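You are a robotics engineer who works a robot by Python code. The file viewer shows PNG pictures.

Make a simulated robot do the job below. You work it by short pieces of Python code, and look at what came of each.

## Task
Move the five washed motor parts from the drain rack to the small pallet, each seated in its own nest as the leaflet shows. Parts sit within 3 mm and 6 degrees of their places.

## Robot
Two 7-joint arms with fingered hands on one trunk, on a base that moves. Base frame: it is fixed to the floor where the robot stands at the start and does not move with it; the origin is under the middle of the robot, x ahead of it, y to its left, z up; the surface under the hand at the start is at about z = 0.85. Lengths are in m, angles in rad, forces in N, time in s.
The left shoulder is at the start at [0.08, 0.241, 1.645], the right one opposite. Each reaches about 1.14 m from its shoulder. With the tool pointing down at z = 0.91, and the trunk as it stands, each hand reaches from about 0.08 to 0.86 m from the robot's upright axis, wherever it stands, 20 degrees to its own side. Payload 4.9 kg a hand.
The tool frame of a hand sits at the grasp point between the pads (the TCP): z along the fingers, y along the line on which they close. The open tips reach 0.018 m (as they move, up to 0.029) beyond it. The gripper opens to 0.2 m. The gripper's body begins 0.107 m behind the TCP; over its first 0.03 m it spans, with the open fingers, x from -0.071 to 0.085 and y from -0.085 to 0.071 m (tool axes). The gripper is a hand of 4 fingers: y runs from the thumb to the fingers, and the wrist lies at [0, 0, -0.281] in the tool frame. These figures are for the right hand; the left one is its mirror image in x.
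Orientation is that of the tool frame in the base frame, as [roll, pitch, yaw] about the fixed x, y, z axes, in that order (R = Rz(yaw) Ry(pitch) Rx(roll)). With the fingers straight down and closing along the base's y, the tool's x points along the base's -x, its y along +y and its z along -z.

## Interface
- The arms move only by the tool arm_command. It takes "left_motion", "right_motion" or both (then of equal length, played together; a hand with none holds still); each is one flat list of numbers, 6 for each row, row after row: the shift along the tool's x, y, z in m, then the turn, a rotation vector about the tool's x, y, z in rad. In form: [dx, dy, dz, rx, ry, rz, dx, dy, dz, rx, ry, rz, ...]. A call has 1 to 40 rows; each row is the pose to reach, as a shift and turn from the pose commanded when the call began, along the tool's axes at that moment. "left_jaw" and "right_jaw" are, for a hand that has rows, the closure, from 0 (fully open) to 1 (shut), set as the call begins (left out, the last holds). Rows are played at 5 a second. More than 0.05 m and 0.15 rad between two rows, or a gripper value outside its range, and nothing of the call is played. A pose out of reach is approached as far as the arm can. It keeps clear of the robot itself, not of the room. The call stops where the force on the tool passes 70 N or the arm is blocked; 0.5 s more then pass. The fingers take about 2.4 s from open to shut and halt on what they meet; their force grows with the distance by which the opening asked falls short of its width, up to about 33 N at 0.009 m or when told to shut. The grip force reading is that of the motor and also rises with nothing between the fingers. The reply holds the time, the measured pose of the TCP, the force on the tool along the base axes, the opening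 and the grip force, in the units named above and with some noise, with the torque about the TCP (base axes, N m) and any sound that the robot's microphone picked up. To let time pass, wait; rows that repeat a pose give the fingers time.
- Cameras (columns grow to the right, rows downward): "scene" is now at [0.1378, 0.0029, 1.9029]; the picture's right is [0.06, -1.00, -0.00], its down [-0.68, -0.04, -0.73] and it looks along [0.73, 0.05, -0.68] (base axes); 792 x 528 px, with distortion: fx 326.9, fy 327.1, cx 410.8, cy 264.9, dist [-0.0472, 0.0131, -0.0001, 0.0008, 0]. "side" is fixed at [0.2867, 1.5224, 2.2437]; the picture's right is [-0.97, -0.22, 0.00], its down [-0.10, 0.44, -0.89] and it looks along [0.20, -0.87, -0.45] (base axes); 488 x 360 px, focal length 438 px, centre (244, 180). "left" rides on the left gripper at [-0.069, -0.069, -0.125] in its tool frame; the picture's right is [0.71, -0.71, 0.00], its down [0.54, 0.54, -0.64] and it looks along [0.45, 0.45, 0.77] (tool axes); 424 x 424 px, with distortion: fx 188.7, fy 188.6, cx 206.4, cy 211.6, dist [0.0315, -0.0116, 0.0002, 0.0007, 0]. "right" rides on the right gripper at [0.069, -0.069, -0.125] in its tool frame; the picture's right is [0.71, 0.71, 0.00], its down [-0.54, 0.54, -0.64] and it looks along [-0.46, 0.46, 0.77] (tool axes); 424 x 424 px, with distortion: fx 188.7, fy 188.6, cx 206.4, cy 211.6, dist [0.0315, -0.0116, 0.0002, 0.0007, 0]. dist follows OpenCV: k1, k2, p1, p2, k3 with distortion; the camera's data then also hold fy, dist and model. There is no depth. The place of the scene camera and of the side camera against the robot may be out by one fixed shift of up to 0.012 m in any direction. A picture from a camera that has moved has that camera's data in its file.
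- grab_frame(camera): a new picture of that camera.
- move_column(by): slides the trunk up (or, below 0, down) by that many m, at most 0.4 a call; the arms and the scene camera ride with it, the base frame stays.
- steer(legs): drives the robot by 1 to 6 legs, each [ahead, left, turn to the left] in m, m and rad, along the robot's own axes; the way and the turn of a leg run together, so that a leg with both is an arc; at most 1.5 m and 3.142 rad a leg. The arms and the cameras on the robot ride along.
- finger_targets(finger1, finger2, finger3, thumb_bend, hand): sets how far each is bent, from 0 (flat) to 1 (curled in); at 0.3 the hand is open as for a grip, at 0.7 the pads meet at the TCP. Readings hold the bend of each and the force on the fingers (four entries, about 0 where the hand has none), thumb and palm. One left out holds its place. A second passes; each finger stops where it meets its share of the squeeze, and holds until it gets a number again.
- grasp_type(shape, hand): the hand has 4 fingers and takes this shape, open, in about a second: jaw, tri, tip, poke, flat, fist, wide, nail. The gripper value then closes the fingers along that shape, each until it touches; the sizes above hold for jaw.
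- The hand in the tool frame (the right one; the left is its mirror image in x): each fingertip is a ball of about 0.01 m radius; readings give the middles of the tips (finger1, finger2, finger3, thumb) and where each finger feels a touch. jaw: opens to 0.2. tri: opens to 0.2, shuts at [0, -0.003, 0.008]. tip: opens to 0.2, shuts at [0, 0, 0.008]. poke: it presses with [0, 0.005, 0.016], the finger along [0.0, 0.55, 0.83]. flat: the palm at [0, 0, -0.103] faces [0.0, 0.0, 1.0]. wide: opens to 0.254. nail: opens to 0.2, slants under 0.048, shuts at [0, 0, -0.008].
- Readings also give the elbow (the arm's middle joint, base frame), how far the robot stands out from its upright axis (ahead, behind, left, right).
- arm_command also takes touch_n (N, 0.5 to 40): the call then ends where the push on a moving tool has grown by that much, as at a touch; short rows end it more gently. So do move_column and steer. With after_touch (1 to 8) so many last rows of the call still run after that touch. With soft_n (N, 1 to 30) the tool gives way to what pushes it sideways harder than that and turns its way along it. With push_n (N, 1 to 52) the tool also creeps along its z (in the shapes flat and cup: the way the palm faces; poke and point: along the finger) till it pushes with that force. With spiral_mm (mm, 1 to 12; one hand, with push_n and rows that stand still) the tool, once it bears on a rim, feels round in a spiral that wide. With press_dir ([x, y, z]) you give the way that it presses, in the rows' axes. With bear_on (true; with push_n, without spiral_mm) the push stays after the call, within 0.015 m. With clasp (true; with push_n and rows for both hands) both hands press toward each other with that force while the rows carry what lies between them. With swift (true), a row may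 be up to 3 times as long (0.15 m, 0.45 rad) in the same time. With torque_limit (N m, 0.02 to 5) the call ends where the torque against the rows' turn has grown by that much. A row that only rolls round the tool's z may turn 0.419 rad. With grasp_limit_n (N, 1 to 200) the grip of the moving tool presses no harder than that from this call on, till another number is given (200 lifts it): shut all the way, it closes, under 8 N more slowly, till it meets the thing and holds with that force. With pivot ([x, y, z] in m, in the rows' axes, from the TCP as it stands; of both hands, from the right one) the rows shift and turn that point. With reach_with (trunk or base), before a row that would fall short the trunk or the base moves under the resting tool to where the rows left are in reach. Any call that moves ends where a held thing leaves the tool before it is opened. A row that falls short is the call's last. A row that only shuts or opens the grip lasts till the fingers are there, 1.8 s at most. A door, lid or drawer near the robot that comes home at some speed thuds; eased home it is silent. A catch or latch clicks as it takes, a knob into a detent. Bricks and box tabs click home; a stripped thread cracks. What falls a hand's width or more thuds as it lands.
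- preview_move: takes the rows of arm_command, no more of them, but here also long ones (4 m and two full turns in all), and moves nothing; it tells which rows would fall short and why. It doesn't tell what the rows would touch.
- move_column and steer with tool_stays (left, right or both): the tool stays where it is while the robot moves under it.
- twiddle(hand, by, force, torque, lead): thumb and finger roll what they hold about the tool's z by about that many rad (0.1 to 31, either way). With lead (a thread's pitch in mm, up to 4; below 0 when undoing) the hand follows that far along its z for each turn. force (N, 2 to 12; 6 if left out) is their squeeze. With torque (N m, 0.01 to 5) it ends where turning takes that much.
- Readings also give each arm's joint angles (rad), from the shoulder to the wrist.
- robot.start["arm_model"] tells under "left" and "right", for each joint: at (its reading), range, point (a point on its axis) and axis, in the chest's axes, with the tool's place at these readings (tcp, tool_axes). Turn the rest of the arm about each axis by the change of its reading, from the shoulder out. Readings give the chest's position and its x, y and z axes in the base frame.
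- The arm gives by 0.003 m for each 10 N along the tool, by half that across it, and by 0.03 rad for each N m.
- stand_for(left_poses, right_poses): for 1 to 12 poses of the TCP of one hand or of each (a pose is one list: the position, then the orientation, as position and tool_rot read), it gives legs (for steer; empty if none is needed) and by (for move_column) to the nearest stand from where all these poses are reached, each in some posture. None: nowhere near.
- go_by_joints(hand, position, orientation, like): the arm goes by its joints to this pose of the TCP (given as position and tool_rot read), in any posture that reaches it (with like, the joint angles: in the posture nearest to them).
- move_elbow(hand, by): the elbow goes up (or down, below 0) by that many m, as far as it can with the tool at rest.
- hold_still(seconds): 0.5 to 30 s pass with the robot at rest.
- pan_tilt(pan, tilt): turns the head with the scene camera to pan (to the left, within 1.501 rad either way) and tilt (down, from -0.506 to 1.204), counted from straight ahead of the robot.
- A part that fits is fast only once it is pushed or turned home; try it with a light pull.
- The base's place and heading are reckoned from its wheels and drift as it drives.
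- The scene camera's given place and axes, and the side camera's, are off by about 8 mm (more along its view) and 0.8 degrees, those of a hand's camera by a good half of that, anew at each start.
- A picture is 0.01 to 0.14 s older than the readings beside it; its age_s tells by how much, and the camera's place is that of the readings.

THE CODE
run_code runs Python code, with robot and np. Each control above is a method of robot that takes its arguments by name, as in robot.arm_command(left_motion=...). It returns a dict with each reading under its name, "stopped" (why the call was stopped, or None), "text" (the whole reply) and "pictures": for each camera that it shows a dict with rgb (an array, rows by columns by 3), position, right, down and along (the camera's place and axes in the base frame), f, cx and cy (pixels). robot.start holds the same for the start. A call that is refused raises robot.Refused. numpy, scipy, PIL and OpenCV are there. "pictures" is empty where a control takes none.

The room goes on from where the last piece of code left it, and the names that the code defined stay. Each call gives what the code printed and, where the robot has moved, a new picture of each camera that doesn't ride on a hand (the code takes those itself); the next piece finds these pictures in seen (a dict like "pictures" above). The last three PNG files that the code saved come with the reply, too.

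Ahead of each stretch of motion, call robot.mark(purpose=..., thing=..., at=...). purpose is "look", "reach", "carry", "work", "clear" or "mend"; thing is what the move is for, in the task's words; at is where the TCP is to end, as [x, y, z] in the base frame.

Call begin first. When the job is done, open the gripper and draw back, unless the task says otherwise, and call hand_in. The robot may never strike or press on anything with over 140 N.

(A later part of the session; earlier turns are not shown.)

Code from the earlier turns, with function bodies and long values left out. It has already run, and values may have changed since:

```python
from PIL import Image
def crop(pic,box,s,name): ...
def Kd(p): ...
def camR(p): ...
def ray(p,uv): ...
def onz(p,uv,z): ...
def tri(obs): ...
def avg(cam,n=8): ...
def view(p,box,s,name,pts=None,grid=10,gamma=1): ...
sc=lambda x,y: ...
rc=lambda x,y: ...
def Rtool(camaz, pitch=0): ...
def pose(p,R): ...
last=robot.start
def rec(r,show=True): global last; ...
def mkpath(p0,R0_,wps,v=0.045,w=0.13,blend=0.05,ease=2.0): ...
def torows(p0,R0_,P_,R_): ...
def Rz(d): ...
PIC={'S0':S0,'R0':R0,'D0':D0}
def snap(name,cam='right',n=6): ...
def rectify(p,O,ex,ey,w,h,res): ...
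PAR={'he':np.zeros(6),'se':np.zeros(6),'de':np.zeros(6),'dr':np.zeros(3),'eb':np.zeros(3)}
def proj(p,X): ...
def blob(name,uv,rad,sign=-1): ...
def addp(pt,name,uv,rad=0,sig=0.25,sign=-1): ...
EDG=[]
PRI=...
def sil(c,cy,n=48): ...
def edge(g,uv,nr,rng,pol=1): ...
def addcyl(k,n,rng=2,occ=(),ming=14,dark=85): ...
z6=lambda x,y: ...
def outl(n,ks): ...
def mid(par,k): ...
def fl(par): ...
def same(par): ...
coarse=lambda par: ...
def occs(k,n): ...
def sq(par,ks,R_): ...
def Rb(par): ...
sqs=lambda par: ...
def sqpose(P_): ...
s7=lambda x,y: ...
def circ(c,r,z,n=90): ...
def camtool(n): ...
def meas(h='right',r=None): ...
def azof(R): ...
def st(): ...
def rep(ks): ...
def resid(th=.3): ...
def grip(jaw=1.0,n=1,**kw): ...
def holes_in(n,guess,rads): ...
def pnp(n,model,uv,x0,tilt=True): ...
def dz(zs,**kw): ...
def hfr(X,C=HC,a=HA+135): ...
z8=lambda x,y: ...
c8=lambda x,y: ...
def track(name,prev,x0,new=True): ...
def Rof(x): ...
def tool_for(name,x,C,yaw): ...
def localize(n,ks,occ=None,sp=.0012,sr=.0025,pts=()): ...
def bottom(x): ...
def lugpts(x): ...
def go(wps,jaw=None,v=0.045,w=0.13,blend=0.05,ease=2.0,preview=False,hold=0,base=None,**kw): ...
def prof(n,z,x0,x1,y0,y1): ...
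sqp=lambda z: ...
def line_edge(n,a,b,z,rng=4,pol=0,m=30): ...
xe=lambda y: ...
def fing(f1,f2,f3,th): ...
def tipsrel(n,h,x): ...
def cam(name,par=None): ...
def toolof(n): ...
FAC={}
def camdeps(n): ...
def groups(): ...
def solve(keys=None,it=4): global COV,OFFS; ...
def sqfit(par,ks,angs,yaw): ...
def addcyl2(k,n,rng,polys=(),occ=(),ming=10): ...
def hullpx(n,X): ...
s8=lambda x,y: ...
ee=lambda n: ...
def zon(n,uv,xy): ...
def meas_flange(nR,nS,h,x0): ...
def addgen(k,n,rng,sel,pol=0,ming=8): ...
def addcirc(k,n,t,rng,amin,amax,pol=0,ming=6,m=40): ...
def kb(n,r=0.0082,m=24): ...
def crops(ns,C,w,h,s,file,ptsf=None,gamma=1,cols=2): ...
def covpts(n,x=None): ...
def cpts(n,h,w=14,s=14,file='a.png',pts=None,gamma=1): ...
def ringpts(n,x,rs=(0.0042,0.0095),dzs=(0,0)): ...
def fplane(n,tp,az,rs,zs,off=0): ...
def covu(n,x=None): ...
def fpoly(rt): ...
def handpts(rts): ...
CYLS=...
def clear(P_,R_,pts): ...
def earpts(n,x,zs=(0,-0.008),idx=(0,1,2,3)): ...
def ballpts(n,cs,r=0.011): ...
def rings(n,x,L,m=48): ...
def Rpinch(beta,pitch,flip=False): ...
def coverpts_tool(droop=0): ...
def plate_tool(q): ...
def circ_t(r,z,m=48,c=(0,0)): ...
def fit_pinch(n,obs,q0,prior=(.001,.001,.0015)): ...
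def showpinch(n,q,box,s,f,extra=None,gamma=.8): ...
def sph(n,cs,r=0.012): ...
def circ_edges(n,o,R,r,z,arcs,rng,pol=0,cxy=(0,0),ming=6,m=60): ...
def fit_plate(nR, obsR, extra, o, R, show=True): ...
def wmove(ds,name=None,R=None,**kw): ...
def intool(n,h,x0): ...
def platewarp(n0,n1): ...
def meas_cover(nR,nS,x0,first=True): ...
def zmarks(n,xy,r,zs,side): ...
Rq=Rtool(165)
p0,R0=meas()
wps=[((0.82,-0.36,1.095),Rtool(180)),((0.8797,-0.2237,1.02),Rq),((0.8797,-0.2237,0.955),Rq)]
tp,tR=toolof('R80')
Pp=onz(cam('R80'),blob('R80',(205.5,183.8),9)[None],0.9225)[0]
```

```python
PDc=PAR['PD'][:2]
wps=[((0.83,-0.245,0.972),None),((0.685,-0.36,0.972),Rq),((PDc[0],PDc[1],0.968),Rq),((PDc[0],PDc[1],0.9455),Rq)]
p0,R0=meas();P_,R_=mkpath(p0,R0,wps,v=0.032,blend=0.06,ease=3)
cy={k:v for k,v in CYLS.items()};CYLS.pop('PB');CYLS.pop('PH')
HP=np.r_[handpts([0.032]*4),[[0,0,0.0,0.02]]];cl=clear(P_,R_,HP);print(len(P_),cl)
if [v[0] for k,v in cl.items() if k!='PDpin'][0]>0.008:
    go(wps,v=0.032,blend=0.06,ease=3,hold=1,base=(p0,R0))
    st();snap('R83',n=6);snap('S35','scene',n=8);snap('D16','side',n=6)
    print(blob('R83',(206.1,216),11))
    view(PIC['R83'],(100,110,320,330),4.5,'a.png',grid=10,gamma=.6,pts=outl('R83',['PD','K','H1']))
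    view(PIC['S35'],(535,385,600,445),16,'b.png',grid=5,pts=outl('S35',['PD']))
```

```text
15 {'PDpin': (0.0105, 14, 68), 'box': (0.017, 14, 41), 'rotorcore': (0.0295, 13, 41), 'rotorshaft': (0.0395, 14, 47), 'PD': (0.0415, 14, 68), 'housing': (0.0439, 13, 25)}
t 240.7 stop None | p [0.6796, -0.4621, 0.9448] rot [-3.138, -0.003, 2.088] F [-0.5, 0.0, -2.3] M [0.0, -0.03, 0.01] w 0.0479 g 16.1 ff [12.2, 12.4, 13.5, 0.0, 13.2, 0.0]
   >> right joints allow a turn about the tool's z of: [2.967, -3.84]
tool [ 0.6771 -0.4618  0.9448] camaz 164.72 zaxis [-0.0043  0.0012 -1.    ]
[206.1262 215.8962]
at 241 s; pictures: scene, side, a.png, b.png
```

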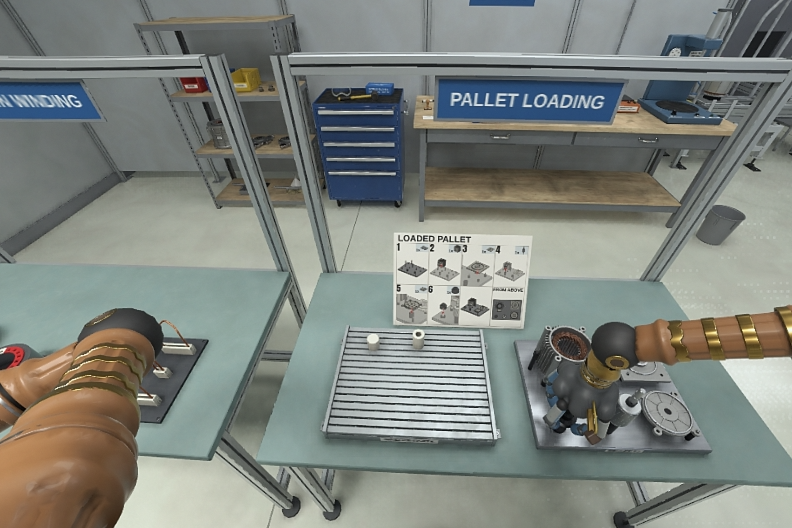

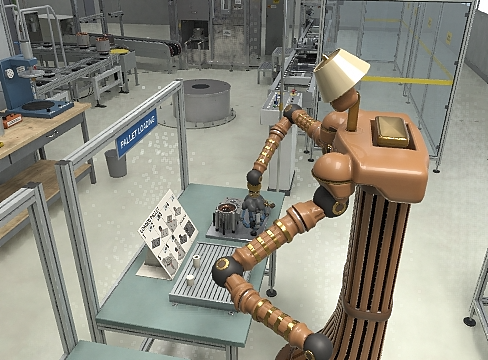

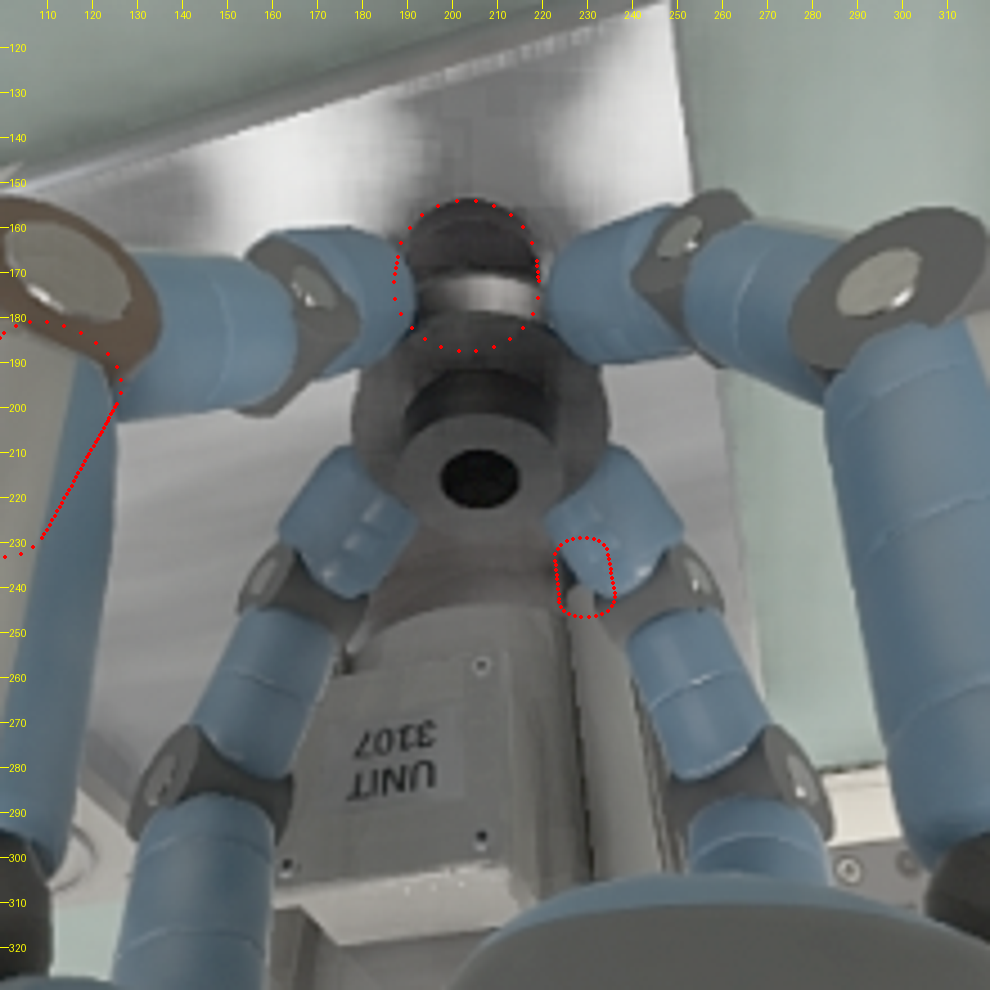

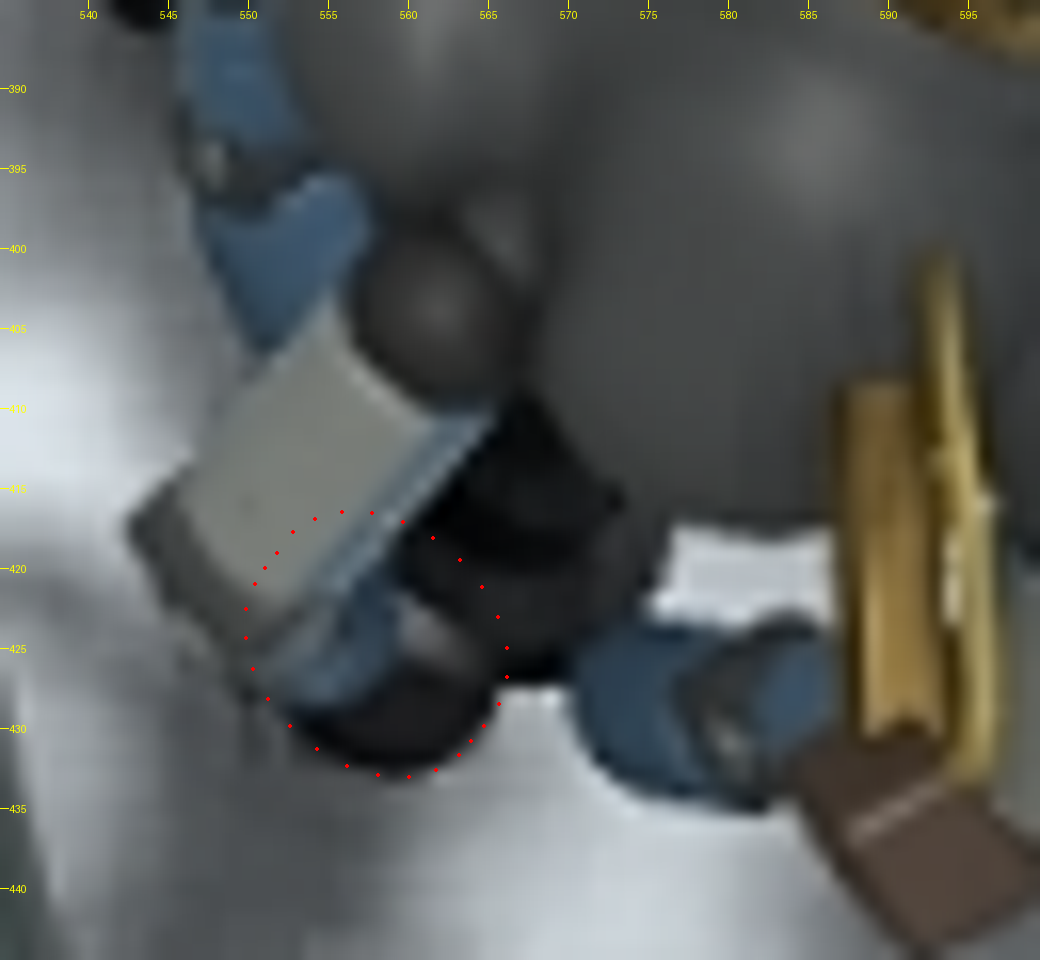

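```python
EDG[:]=[e for e in EDG if e[0] not in('PB','PH','PO')]
PAR['PB']=np.array([0.8797,-0.2228,0.0242,0.8893,0.908]);PAR['PO']=np.array([0.8797,-0.2228,0.0072,0.90,0.9225])
PRI['PB']=(PAR['PB'].copy(),np.array([.005,.005,.002,.0005,.003]));PRI['PO']=(PAR['PO'].copy(),np.array([.005,.005,.002,1e-5,.003]))
FAC['pul']=(['PB','PO'],lambda par:(par['PB'][:2]-par['PO'][:2])/1e-4)
views={'R80':dict(top=[(30,100),(230,300),(140,190)],bot=[(135,195)]),'R81':dict(top=[(55,85),(245,275),(140,190)],bot=[(145,185)]),'R64':dict(top=[(100,330)],bot=[]),'R51':dict(top=[(200,400)],bot=[(90,150)])}
for n in views: camdeps(n)
for rng in (3,1.5,1.2):
    EDG[:]=[e for e in EDG if e[0] not in('PB','PO')]
    for n,v in views.items():
        EDG.append(addcirc('PO',n,1.0,rng,0,351,pol=1))
        for a0,a1 in v['top']:
            if a0!=140: EDG.append(addcirc('PB',n,1.0,rng,a0,a1,pol=1,ming=15,m=20))
        for a0,a1 in v['bot']: EDG.append(addcirc('PB',n,0.0,rng,a0,a1,pol=1,ming=10,m=15))
    EDG[:]=[e for e in EDG if len(e[2])>2]
    sd=solve(['PB','PO']+['@'+n for n in views],3);print(PAR['PB'],PAR['PO'],sd['PO'])
tp,tR=toolof('R81');inP=tR.T@(np.r_[PAR['PO'][:2],PAR['PO'][4]]-tp);print('bore top in tool',inP,{n:np.round(PAR['@'+n],4).tolist() for n in views})
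def cpt(n,k,t): 
    x,y,r,z0,z1=PAR[k];return proj(cam(n),circ_t(r,z0+(z1-z0)*t,36,(x,y)))
crops(list(views),[0.8797,-0.2228,0.91],34,34,8,'a.png',lambda n:np.r_[cpt(n,'PB',0),cpt(n,'PB',1),cpt(n,'PO',1)],gamma=.7)
```

```text
rms 0.624 n=320
[ 0.8805 -0.2227  0.0252  0.889   0.9078] [ 0.8804 -0.2227  0.0073  0.9     0.9217] [0.0004 0.0004 0.0001 0.     0.0005]
rms 0.692 n=324
[ 0.8807 -0.223   0.0254  0.889   0.9072] [ 0.8805 -0.2229  0.0074  0.9     0.9216] [0.0004 0.0004 0.0001 0.     0.0005]
rms 0.548 n=320
[ 0.8806 -0.223   0.0254  0.8891  0.9068] [ 0.8805 -0.223   0.0074  0.9     0.9215] [0.0004 0.0004 0.0001 0.     0.0005]
bore top in tool [ 0.      0.0016 -0.0119] {'R80': [-0.0005, -0.0001, 0.0009, -0.0006, 0.0002, -0.0001], 'R81': [-0.0007, -0.0013, 0.0007, -0.0007, 0.0002, -0.0007], 'R64': [0.0004, 0.0018, -0.0004, 0.0027, -0.0004, -0.0003], 'R51': [0.0002, -0.0003, -0.0007, -0.0009, 0.0003, 0.0006]}
at 241 s; pictures: t.png, a.png
```

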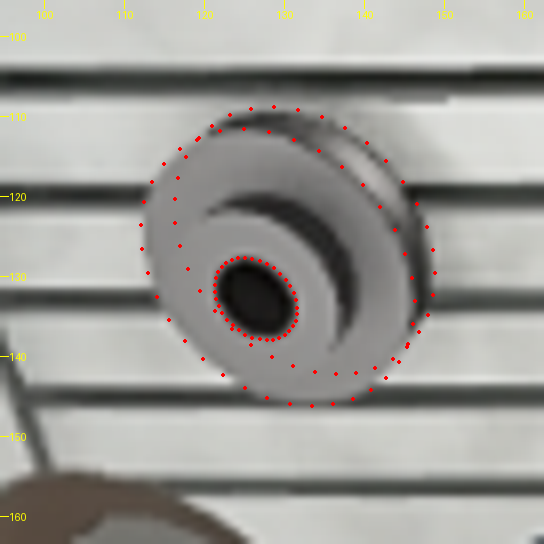

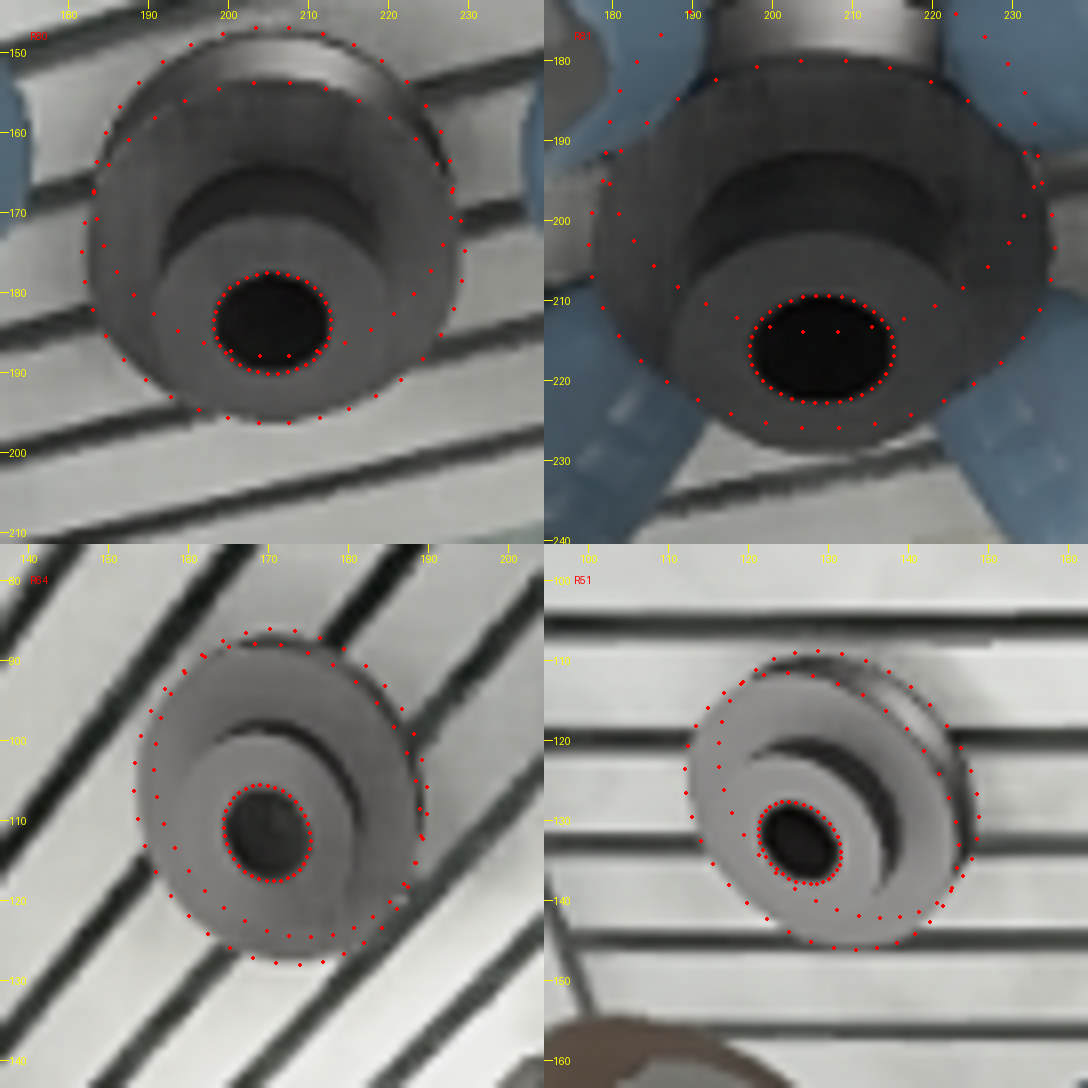

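```python
inP2=np.array([0.0004,0.0012,0.0205])
def meas_pul(n):
    camdeps(n)
    for rng in (2.5,1.3):
        addgen('PD',n,rng,lambda uv,t:uv[:,1]<uv[:,1].min()+11,pol=1,ming=8);solve(['@'+n],3)
    tp,tR=toolof(n);b=tp+tR@inP2;print('bore',blob(n,(206.1,216),11),'@',PAR['@'+n],'bottom-PD',b[:2]-PDc,b[2]);return b
b=meas_pul('R83')
d=np.r_[-0.85*(b[:2]-PDc),-0.004]
wmove([d*0.5,d,d],R=toolof('R83')[1])
snap('R84',n=6);snap('S36','scene',n=8)
b=meas_pul('R84')
view(PIC['R84'],(175,140,240,200),15,'a.png',grid=5,gamma=.55,pts=outl('R84',['PD']))
tp,tR=toolof('R84');top=tp+tR@[0.0004,0.0012,-0.0119]
addgen('K','S36',1.3,lambda uv,t:t<0.3,pol=1);addgen('PD','S36',1.5,lambda uv,t:uv[:,1]>430,pol=1);camdeps('S36');solve(['@S36'],3)
view(PIC['S36'],(545,400,585,440),24,'b.png',grid=5,gamma=.5,pts=np.r_[outl('S36',['PD']),proj(cam('S36'),np.r_[circ_t(0.025,0,36)+b,circ_t(0.025,0.018,36)+b,circ_t(0.0072,0,12)+top,circ_t(0.015,0,24)+top])])
```

```text
rms 0.912 n=24
rms 0.720 n=25
bore [206.1262 215.8962] @ [ 0.0001 -0.0007  0.0003 -0.0008 -0.0003 -0.0004] bottom-PD [-0.0006  0.0027] 0.924620666461478
t 241.9 stop None | p [0.6791, -0.4645, 0.9406] rot [-3.138, -0.003, 2.088] F [0.3, -0.1, -2.2] M [-0.02, 0.0, -0.01] w 0.0479 g 16.5 ff [12.1, 12.1, 13.7, 0.0, 13.1, 0.0]
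   >> right joints allow a turn about the tool's z of: [2.967, -3.84]
rms 1.697 n=25
rms 0.654 n=25
bore [206.174 215.902] @ [-0.0003 -0.0012 -0.     -0.0011  0.0003 -0.0006] bottom-PD [-0.0001  0.0006] 0.9200666032193539
rms 0.753 n=37
at 242 s; pictures: scene, side, a.png, b.png
```

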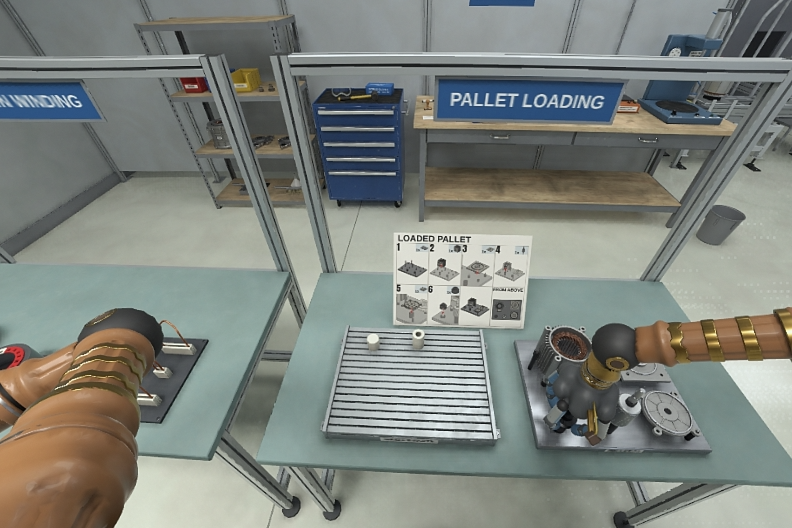

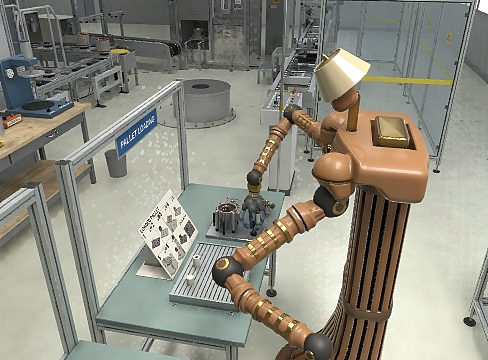

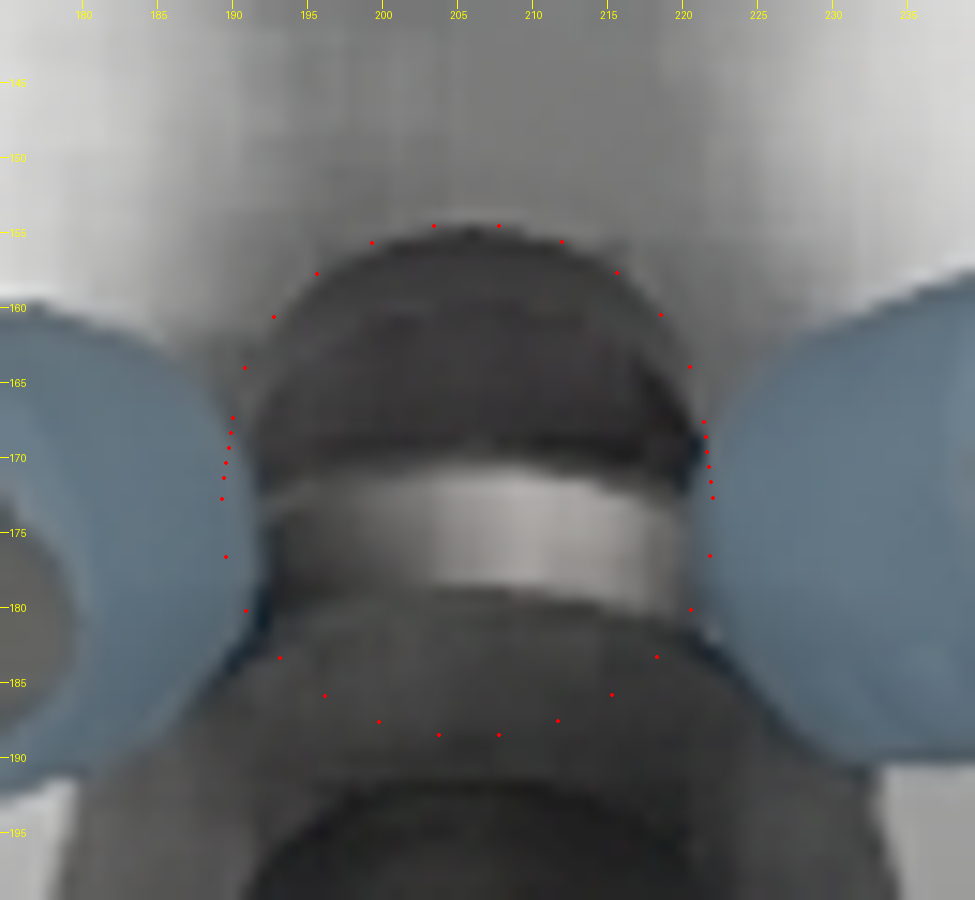

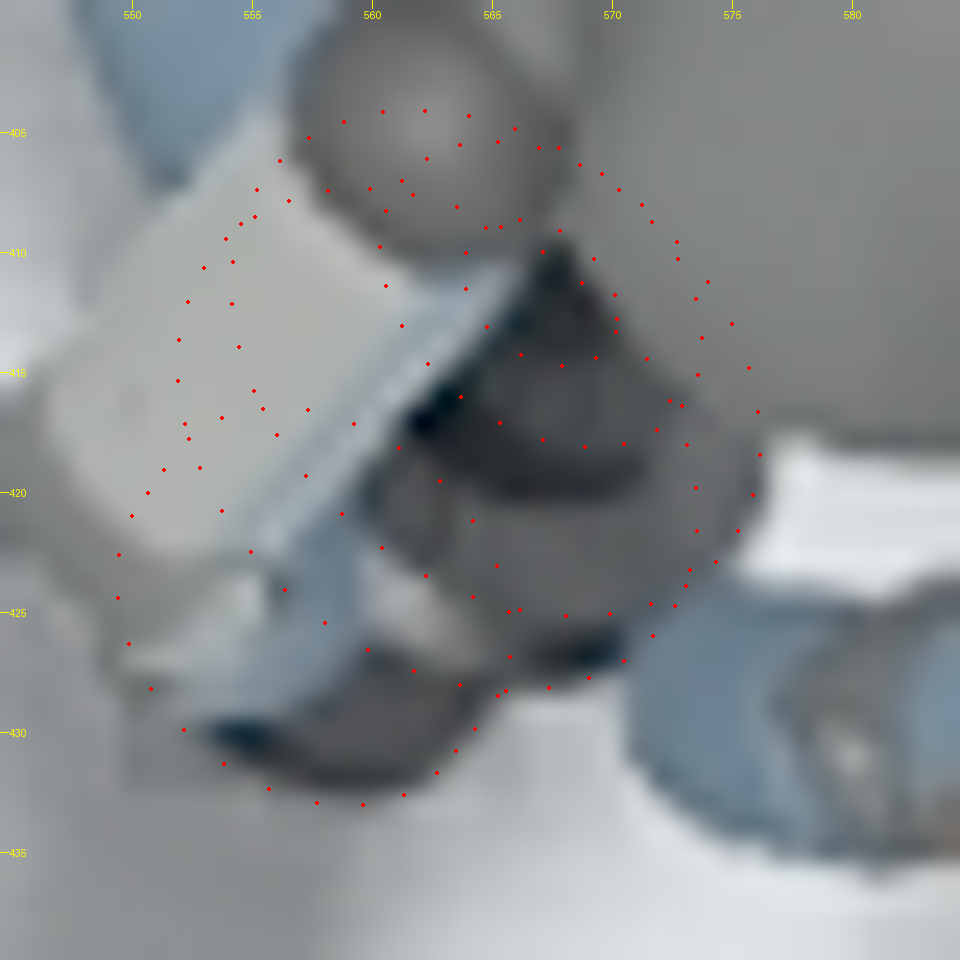

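```python
zs=[0.002,0.005,0.008,0.011,0.015,0.02,0.025,0.029,0.032,0.0345,0.037,0.039,0.041]
wmove([np.array([0,-0.0004,-z]) for z in zs],R=toolof('R84')[1],touch_n=5)
snap('R85',n=6)
tp,tR=toolof('R85');print(tp+tR@inP2,blob('R85',(206.1,216),11))
view(PIC['R85'],(150,140,265,255),9,'a.png',grid=5,gamma=.55,pts=outl('R85',['PD']))
```

```text
t 245.3 stop stopped in row 13 (right hand): the force on the tool changed by as much as was asked; the commanded pose now lies on the row's line, as far along as the tool got | p [0.6781, -0.4629, 0.9023] rot [-3.138, -0.003, 2.088] F [0.1, -1.2, -0.9] M [-0.03, -0.02, 0.0] w 0.0485 g 16.5 ff [11.5, 11.9, 14.1, 0.0, 14.0, 0.0]
   >> right joints allow a turn about the tool's z of: [3.316, -3.84]
   >> stopped in row 13 (right hand): the force on the tool changed by as much as was asked; the commanded pose now lies on the row's line, as far along as the tool got
[ 0.6782 -0.4629  0.8827] [206.8183 219.1534]
at 245 s; pictures: scene, side, a.png
```

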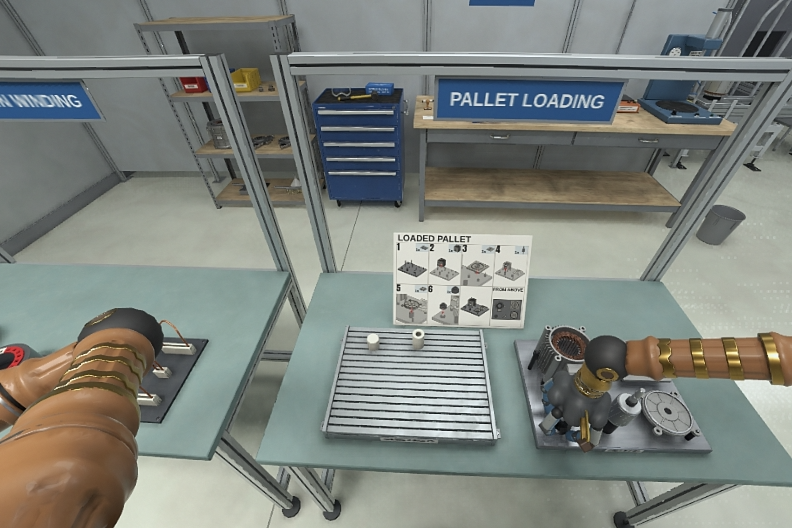

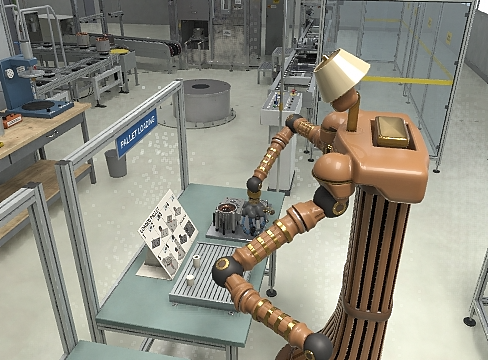

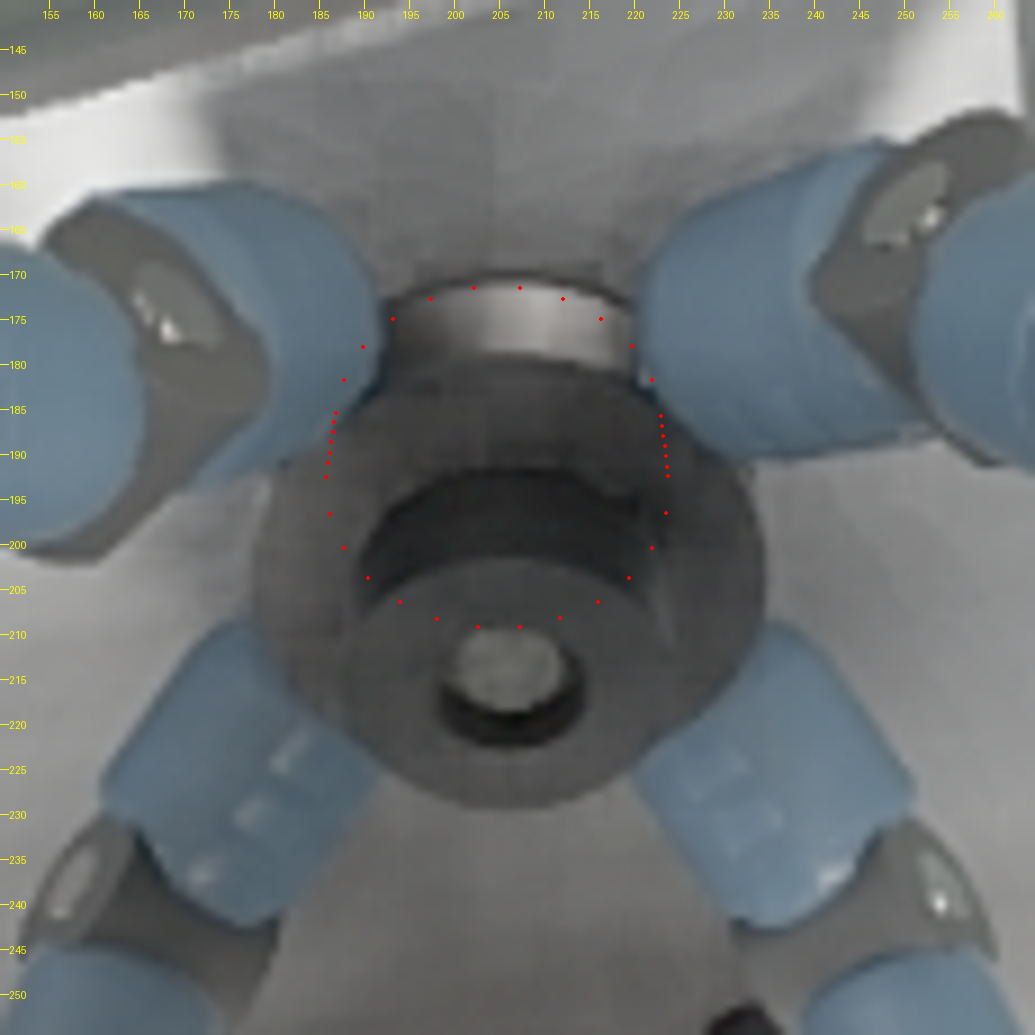

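```python
robot.mark(purpose='clear',thing='pulley',at=[0.58,-0.30,1.13])
p0,R0=meas()
P_,R_=mkpath(p0,R0,[((p0[0]-0.001,p0[1]+0.001,0.96),None),((0.655,-0.43,1.04),None)],v=0.035,blend=0.03,ease=2)
print(clear(P_,R_,handpts([0.044]*4)))
rows=np.r_[np.zeros((2,6)),torows(p0,R0,P_,R_)]
rec(robot.arm_command(right_motion=rows.ravel().tolist(),right_jaw=0.66,grasp_limit_n=200))
snap('R86',n=6)
go([((0.58,-0.30,1.13),Rtool(150))],jaw=0.0,v=0.035,ease=2,hold=2)
snap('R87',n=6);snap('S37','scene',n=12);snap('D17','side',n=8)
view(PIC['S37'],(505,310,725,460),5,'a.png',grid=10)
view(PIC['R87'],(0,0,424,424),2.5,'b.png',grid=20,gamma=.8)
view(PIC['R86'],(0,0,424,424),2.5,'c.png',grid=20,gamma=.8)
```

```text
{'box': (0.017, 0, 41), 'pallet': (0.0196, 0, 16), 'PD': (0.0198, 0, 32), 'rotorcore': (0.025, 0, 41), 'PDpin': (0.0257, 0, 32), 'table': (0.0353, 0, 16)}
t 248.3 stop None | p [0.6546, -0.4299, 1.0394] rot [-3.138, -0.001, 2.088] F [-0.2, 0.0, 0.0] M [0.01, -0.01, 0.0] w 0.0669 g 0.0 ff [0.0, 0.0, 0.0, 0.1, 0.0, 0.1]
   >> right joints allow a turn about the tool's z of: [2.443, -3.84]
t 250.0 stop None | p [0.5981, -0.3246, 1.1112] rot [-3.136, -0.002, 1.887] F [0.4, -0.3, -0.2] M [0.0, 0.02, 0.01] w 0.1953 g 0.0 ff [0.0, 0.0, 0.1, 0.0, 0.1, 0.0]
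   >> right hand out of reach, approached as far as the arm can: row 6 (row 6: joint 4 at its end (1 is at the shoulder); short by 0.007 m and 0.017 rad)
   >> right joints allow a turn about the tool's z of: [1.745, -4.189]
at 250 s; pictures: scene, side, a.png, b.png, c.png
```

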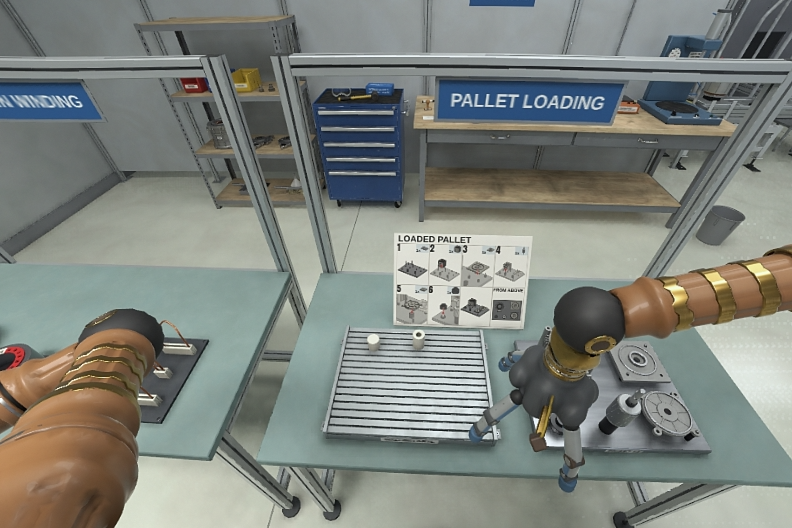

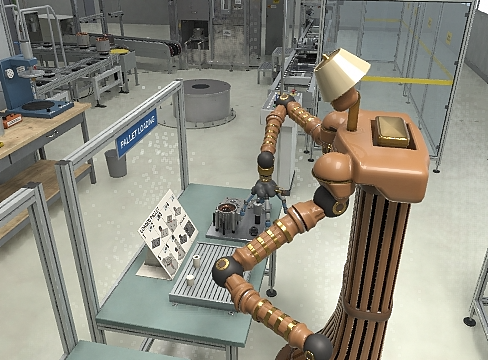

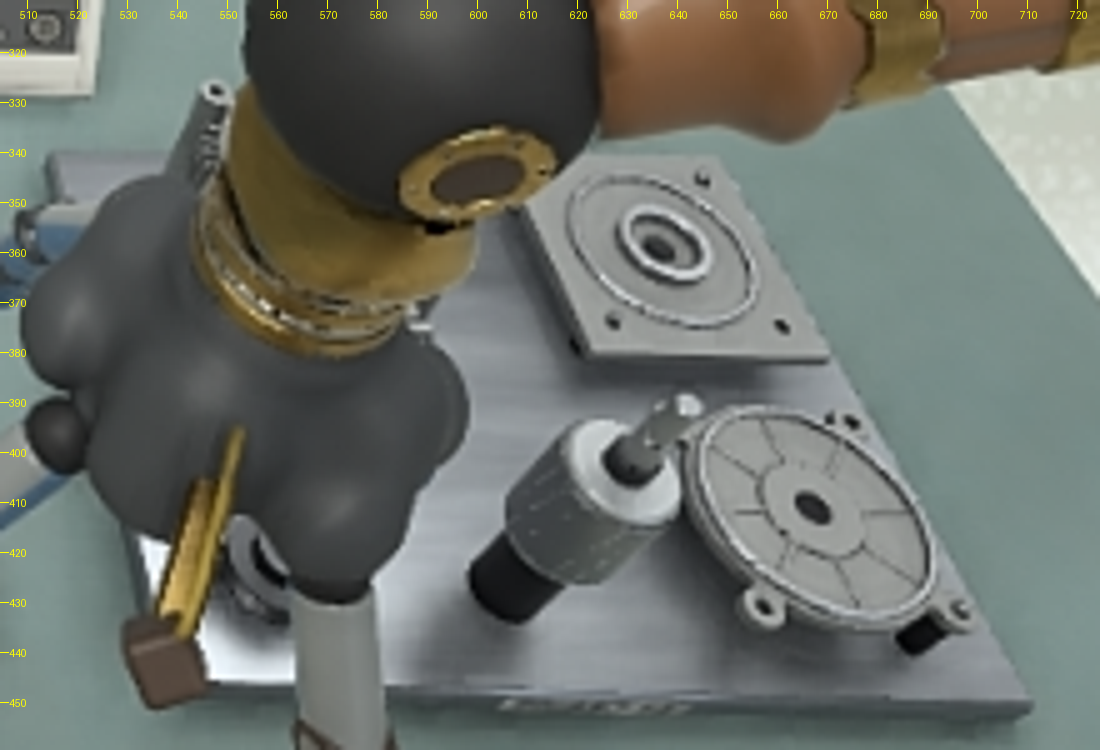

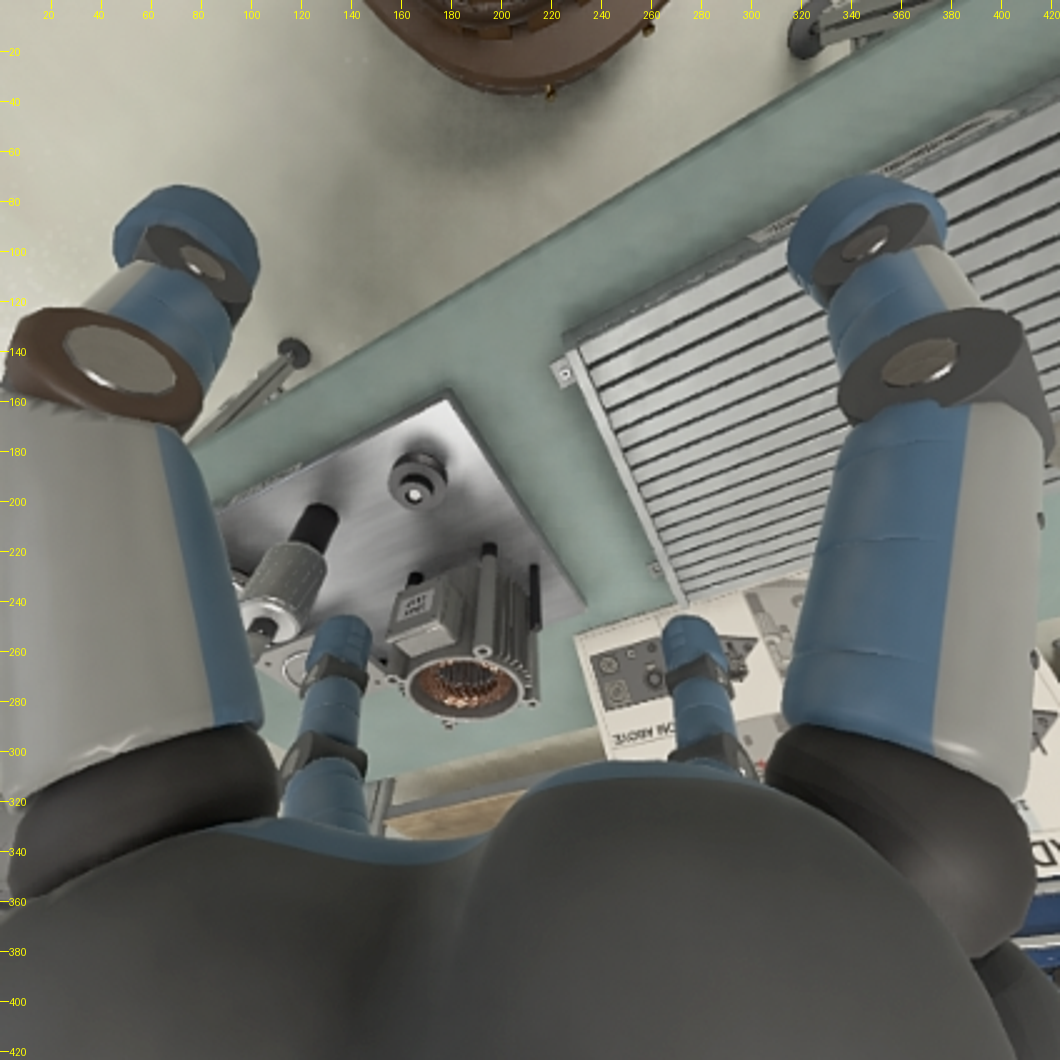

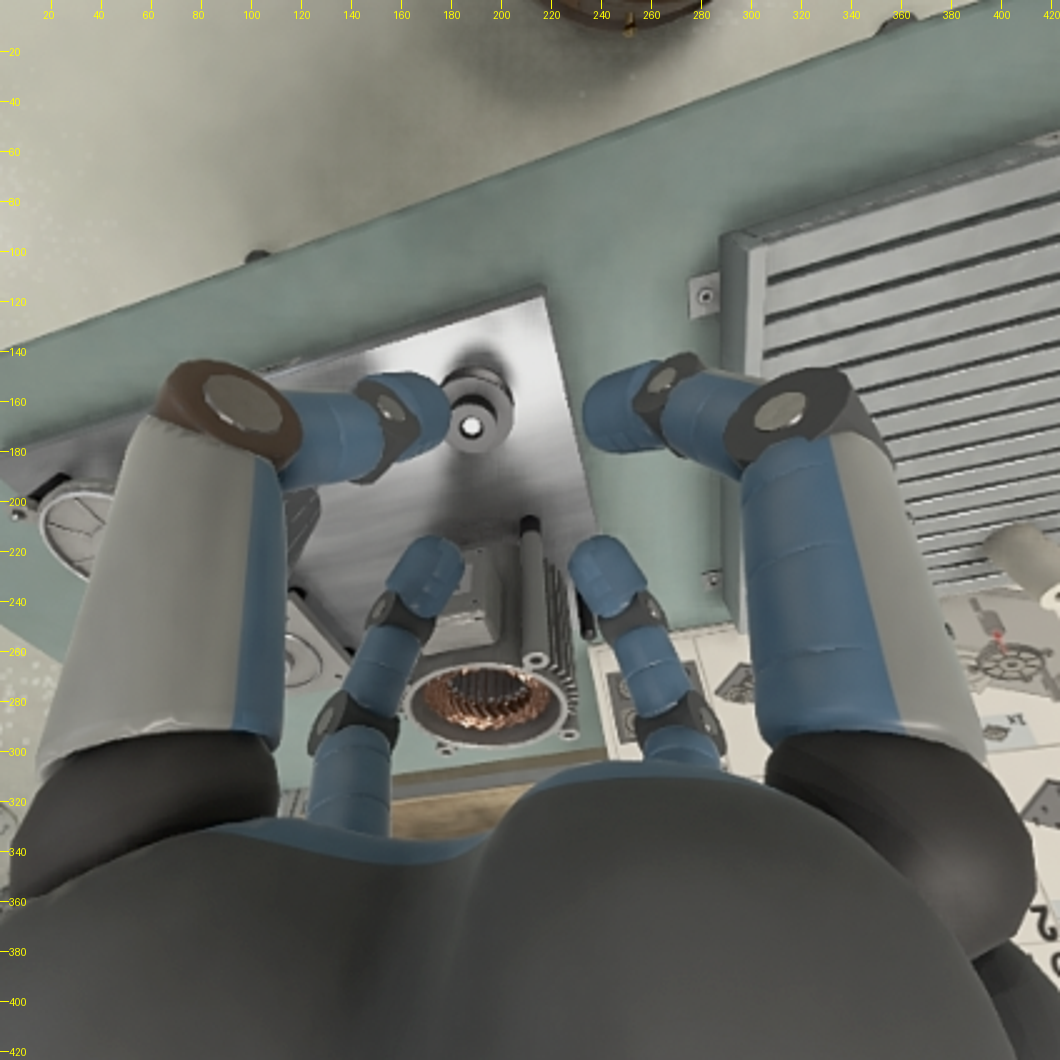

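```python
crops(['R85','R86','R87','R79'],[0.7921,-0.456,0.891],20,20,14,'a.png',lambda n:outl(n,['H1','H2'])[::2],gamma=.6)
# rotor overlay at nominal seat
K=PAR['K'];dzk=0.9849-1.0031
PAR['RC2']=np.array([K[0],K[1],0.0255,0.958+dzk,1.018+dzk]);PAR['RS2']=np.array([K[0],K[1],0.0058,1.05+dzk,1.083+dzk])
camdeps('S34');camdeps('S37');camdeps('R87')
for n in ('S34','S37'): addgen('K',n,1.3,lambda uv,t:t<0.3,pol=1);addgen('CS',n,1.3,lambda uv,t:t<0.5,pol=1)
addcyl2('PD','S34',1.3);solve(['@S34','@S37'],3)
addgen('K','R87',2,lambda uv,t:t<0.55,pol=1);addgen('H1','R87',2,lambda uv,t:t<0.55,pol=1);addgen('T1','R87',2,lambda uv,t:t<0.3,pol=1);solve(['@R87'],3)
view(PIC['S37'],(590,380,660,440),10,'/tmp/1.png',grid=10,pts=outl('S37',['K','RC2','RS2']))
view(PIC['R87'],(85,175,185,265),7,'/tmp/2.png',grid=10,pts=np.r_[outl('R87',['K','RC2','RS2']),proj(cam('R87'),np.r_[circ_t(0.025,0.9016,24,PDc),circ_t(0.0072,0.916,12,PDc)])],gamma=.7)
o=Image.new('RGB',(1400,630));o.paste(Image.open('/tmp/1.png'),(0,0));o.paste(Image.open('/tmp/2.png'),(700,0));o.save('b.png')
im1=Image.fromarray(PIC['R61']['rgb']).crop((130,0,350,175)).resize((1100,875),Image.BICUBIC).rotate(-45,expand=False);im1.save('c.png')
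```

```text
rms 0.198 n=179
rms 0.357 n=115
at 250 s; pictures: 2.png, b.png, c.png
```

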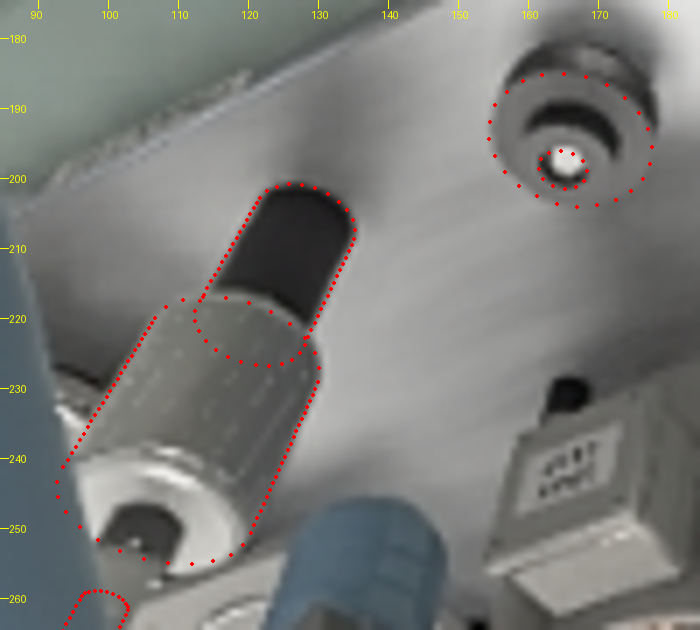

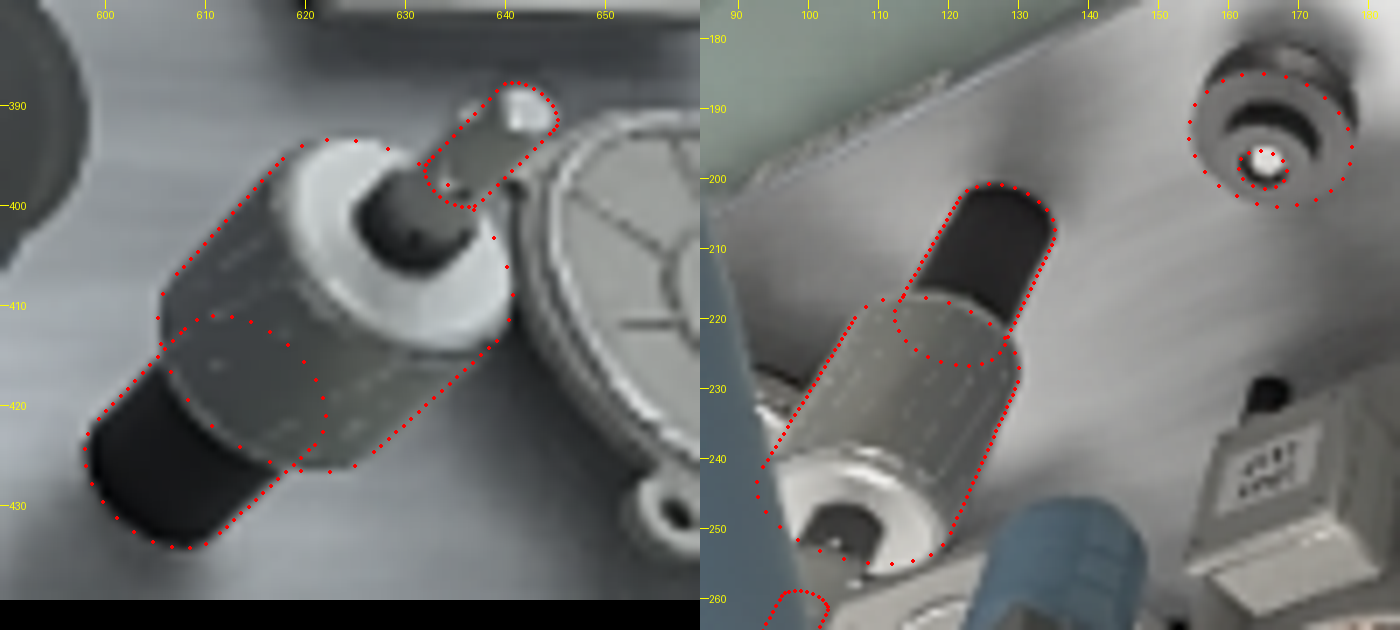

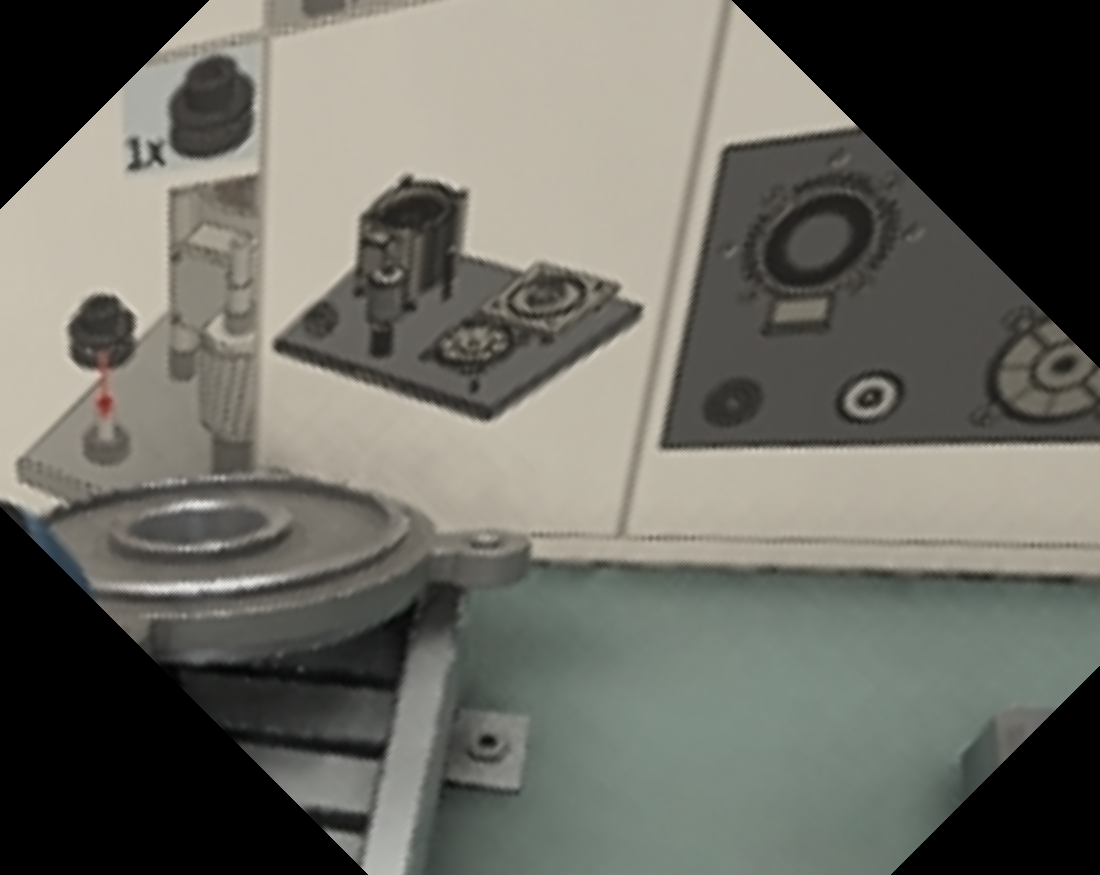

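```python
crops(['R85','R86','R87','R79'],[0.7921,-0.456,0.891],20,20,14,'a.png',lambda n:outl(n,['H1','H2'])[::2],gamma=.6)
for n in ('S15','S37'): print(n,np.round(proj(cam(n),np.array([PAR['LBR'],PAR['LTR']])),1).tolist())
view(PIC['S37'],(385,225,545,340),6,'b.png',grid=20,pts=proj(cam('S37'),np.array([PAR['LBR'],PAR['LTR']])))
print(last['right_width'],last['left_width'],last['right_wrist_force'],last['left_wrist_force'])
```

```text
S15 [[522.9, 330.5], [532.5, 238.1]]
S37 [[523.1, 329.2], [532.6, 236.4]]
0.1953 0.1999 [0.4, -0.3, -0.2] [0.8, 0.1, 0.4]
at 250 s; pictures: t.png, a.png, b.png
```

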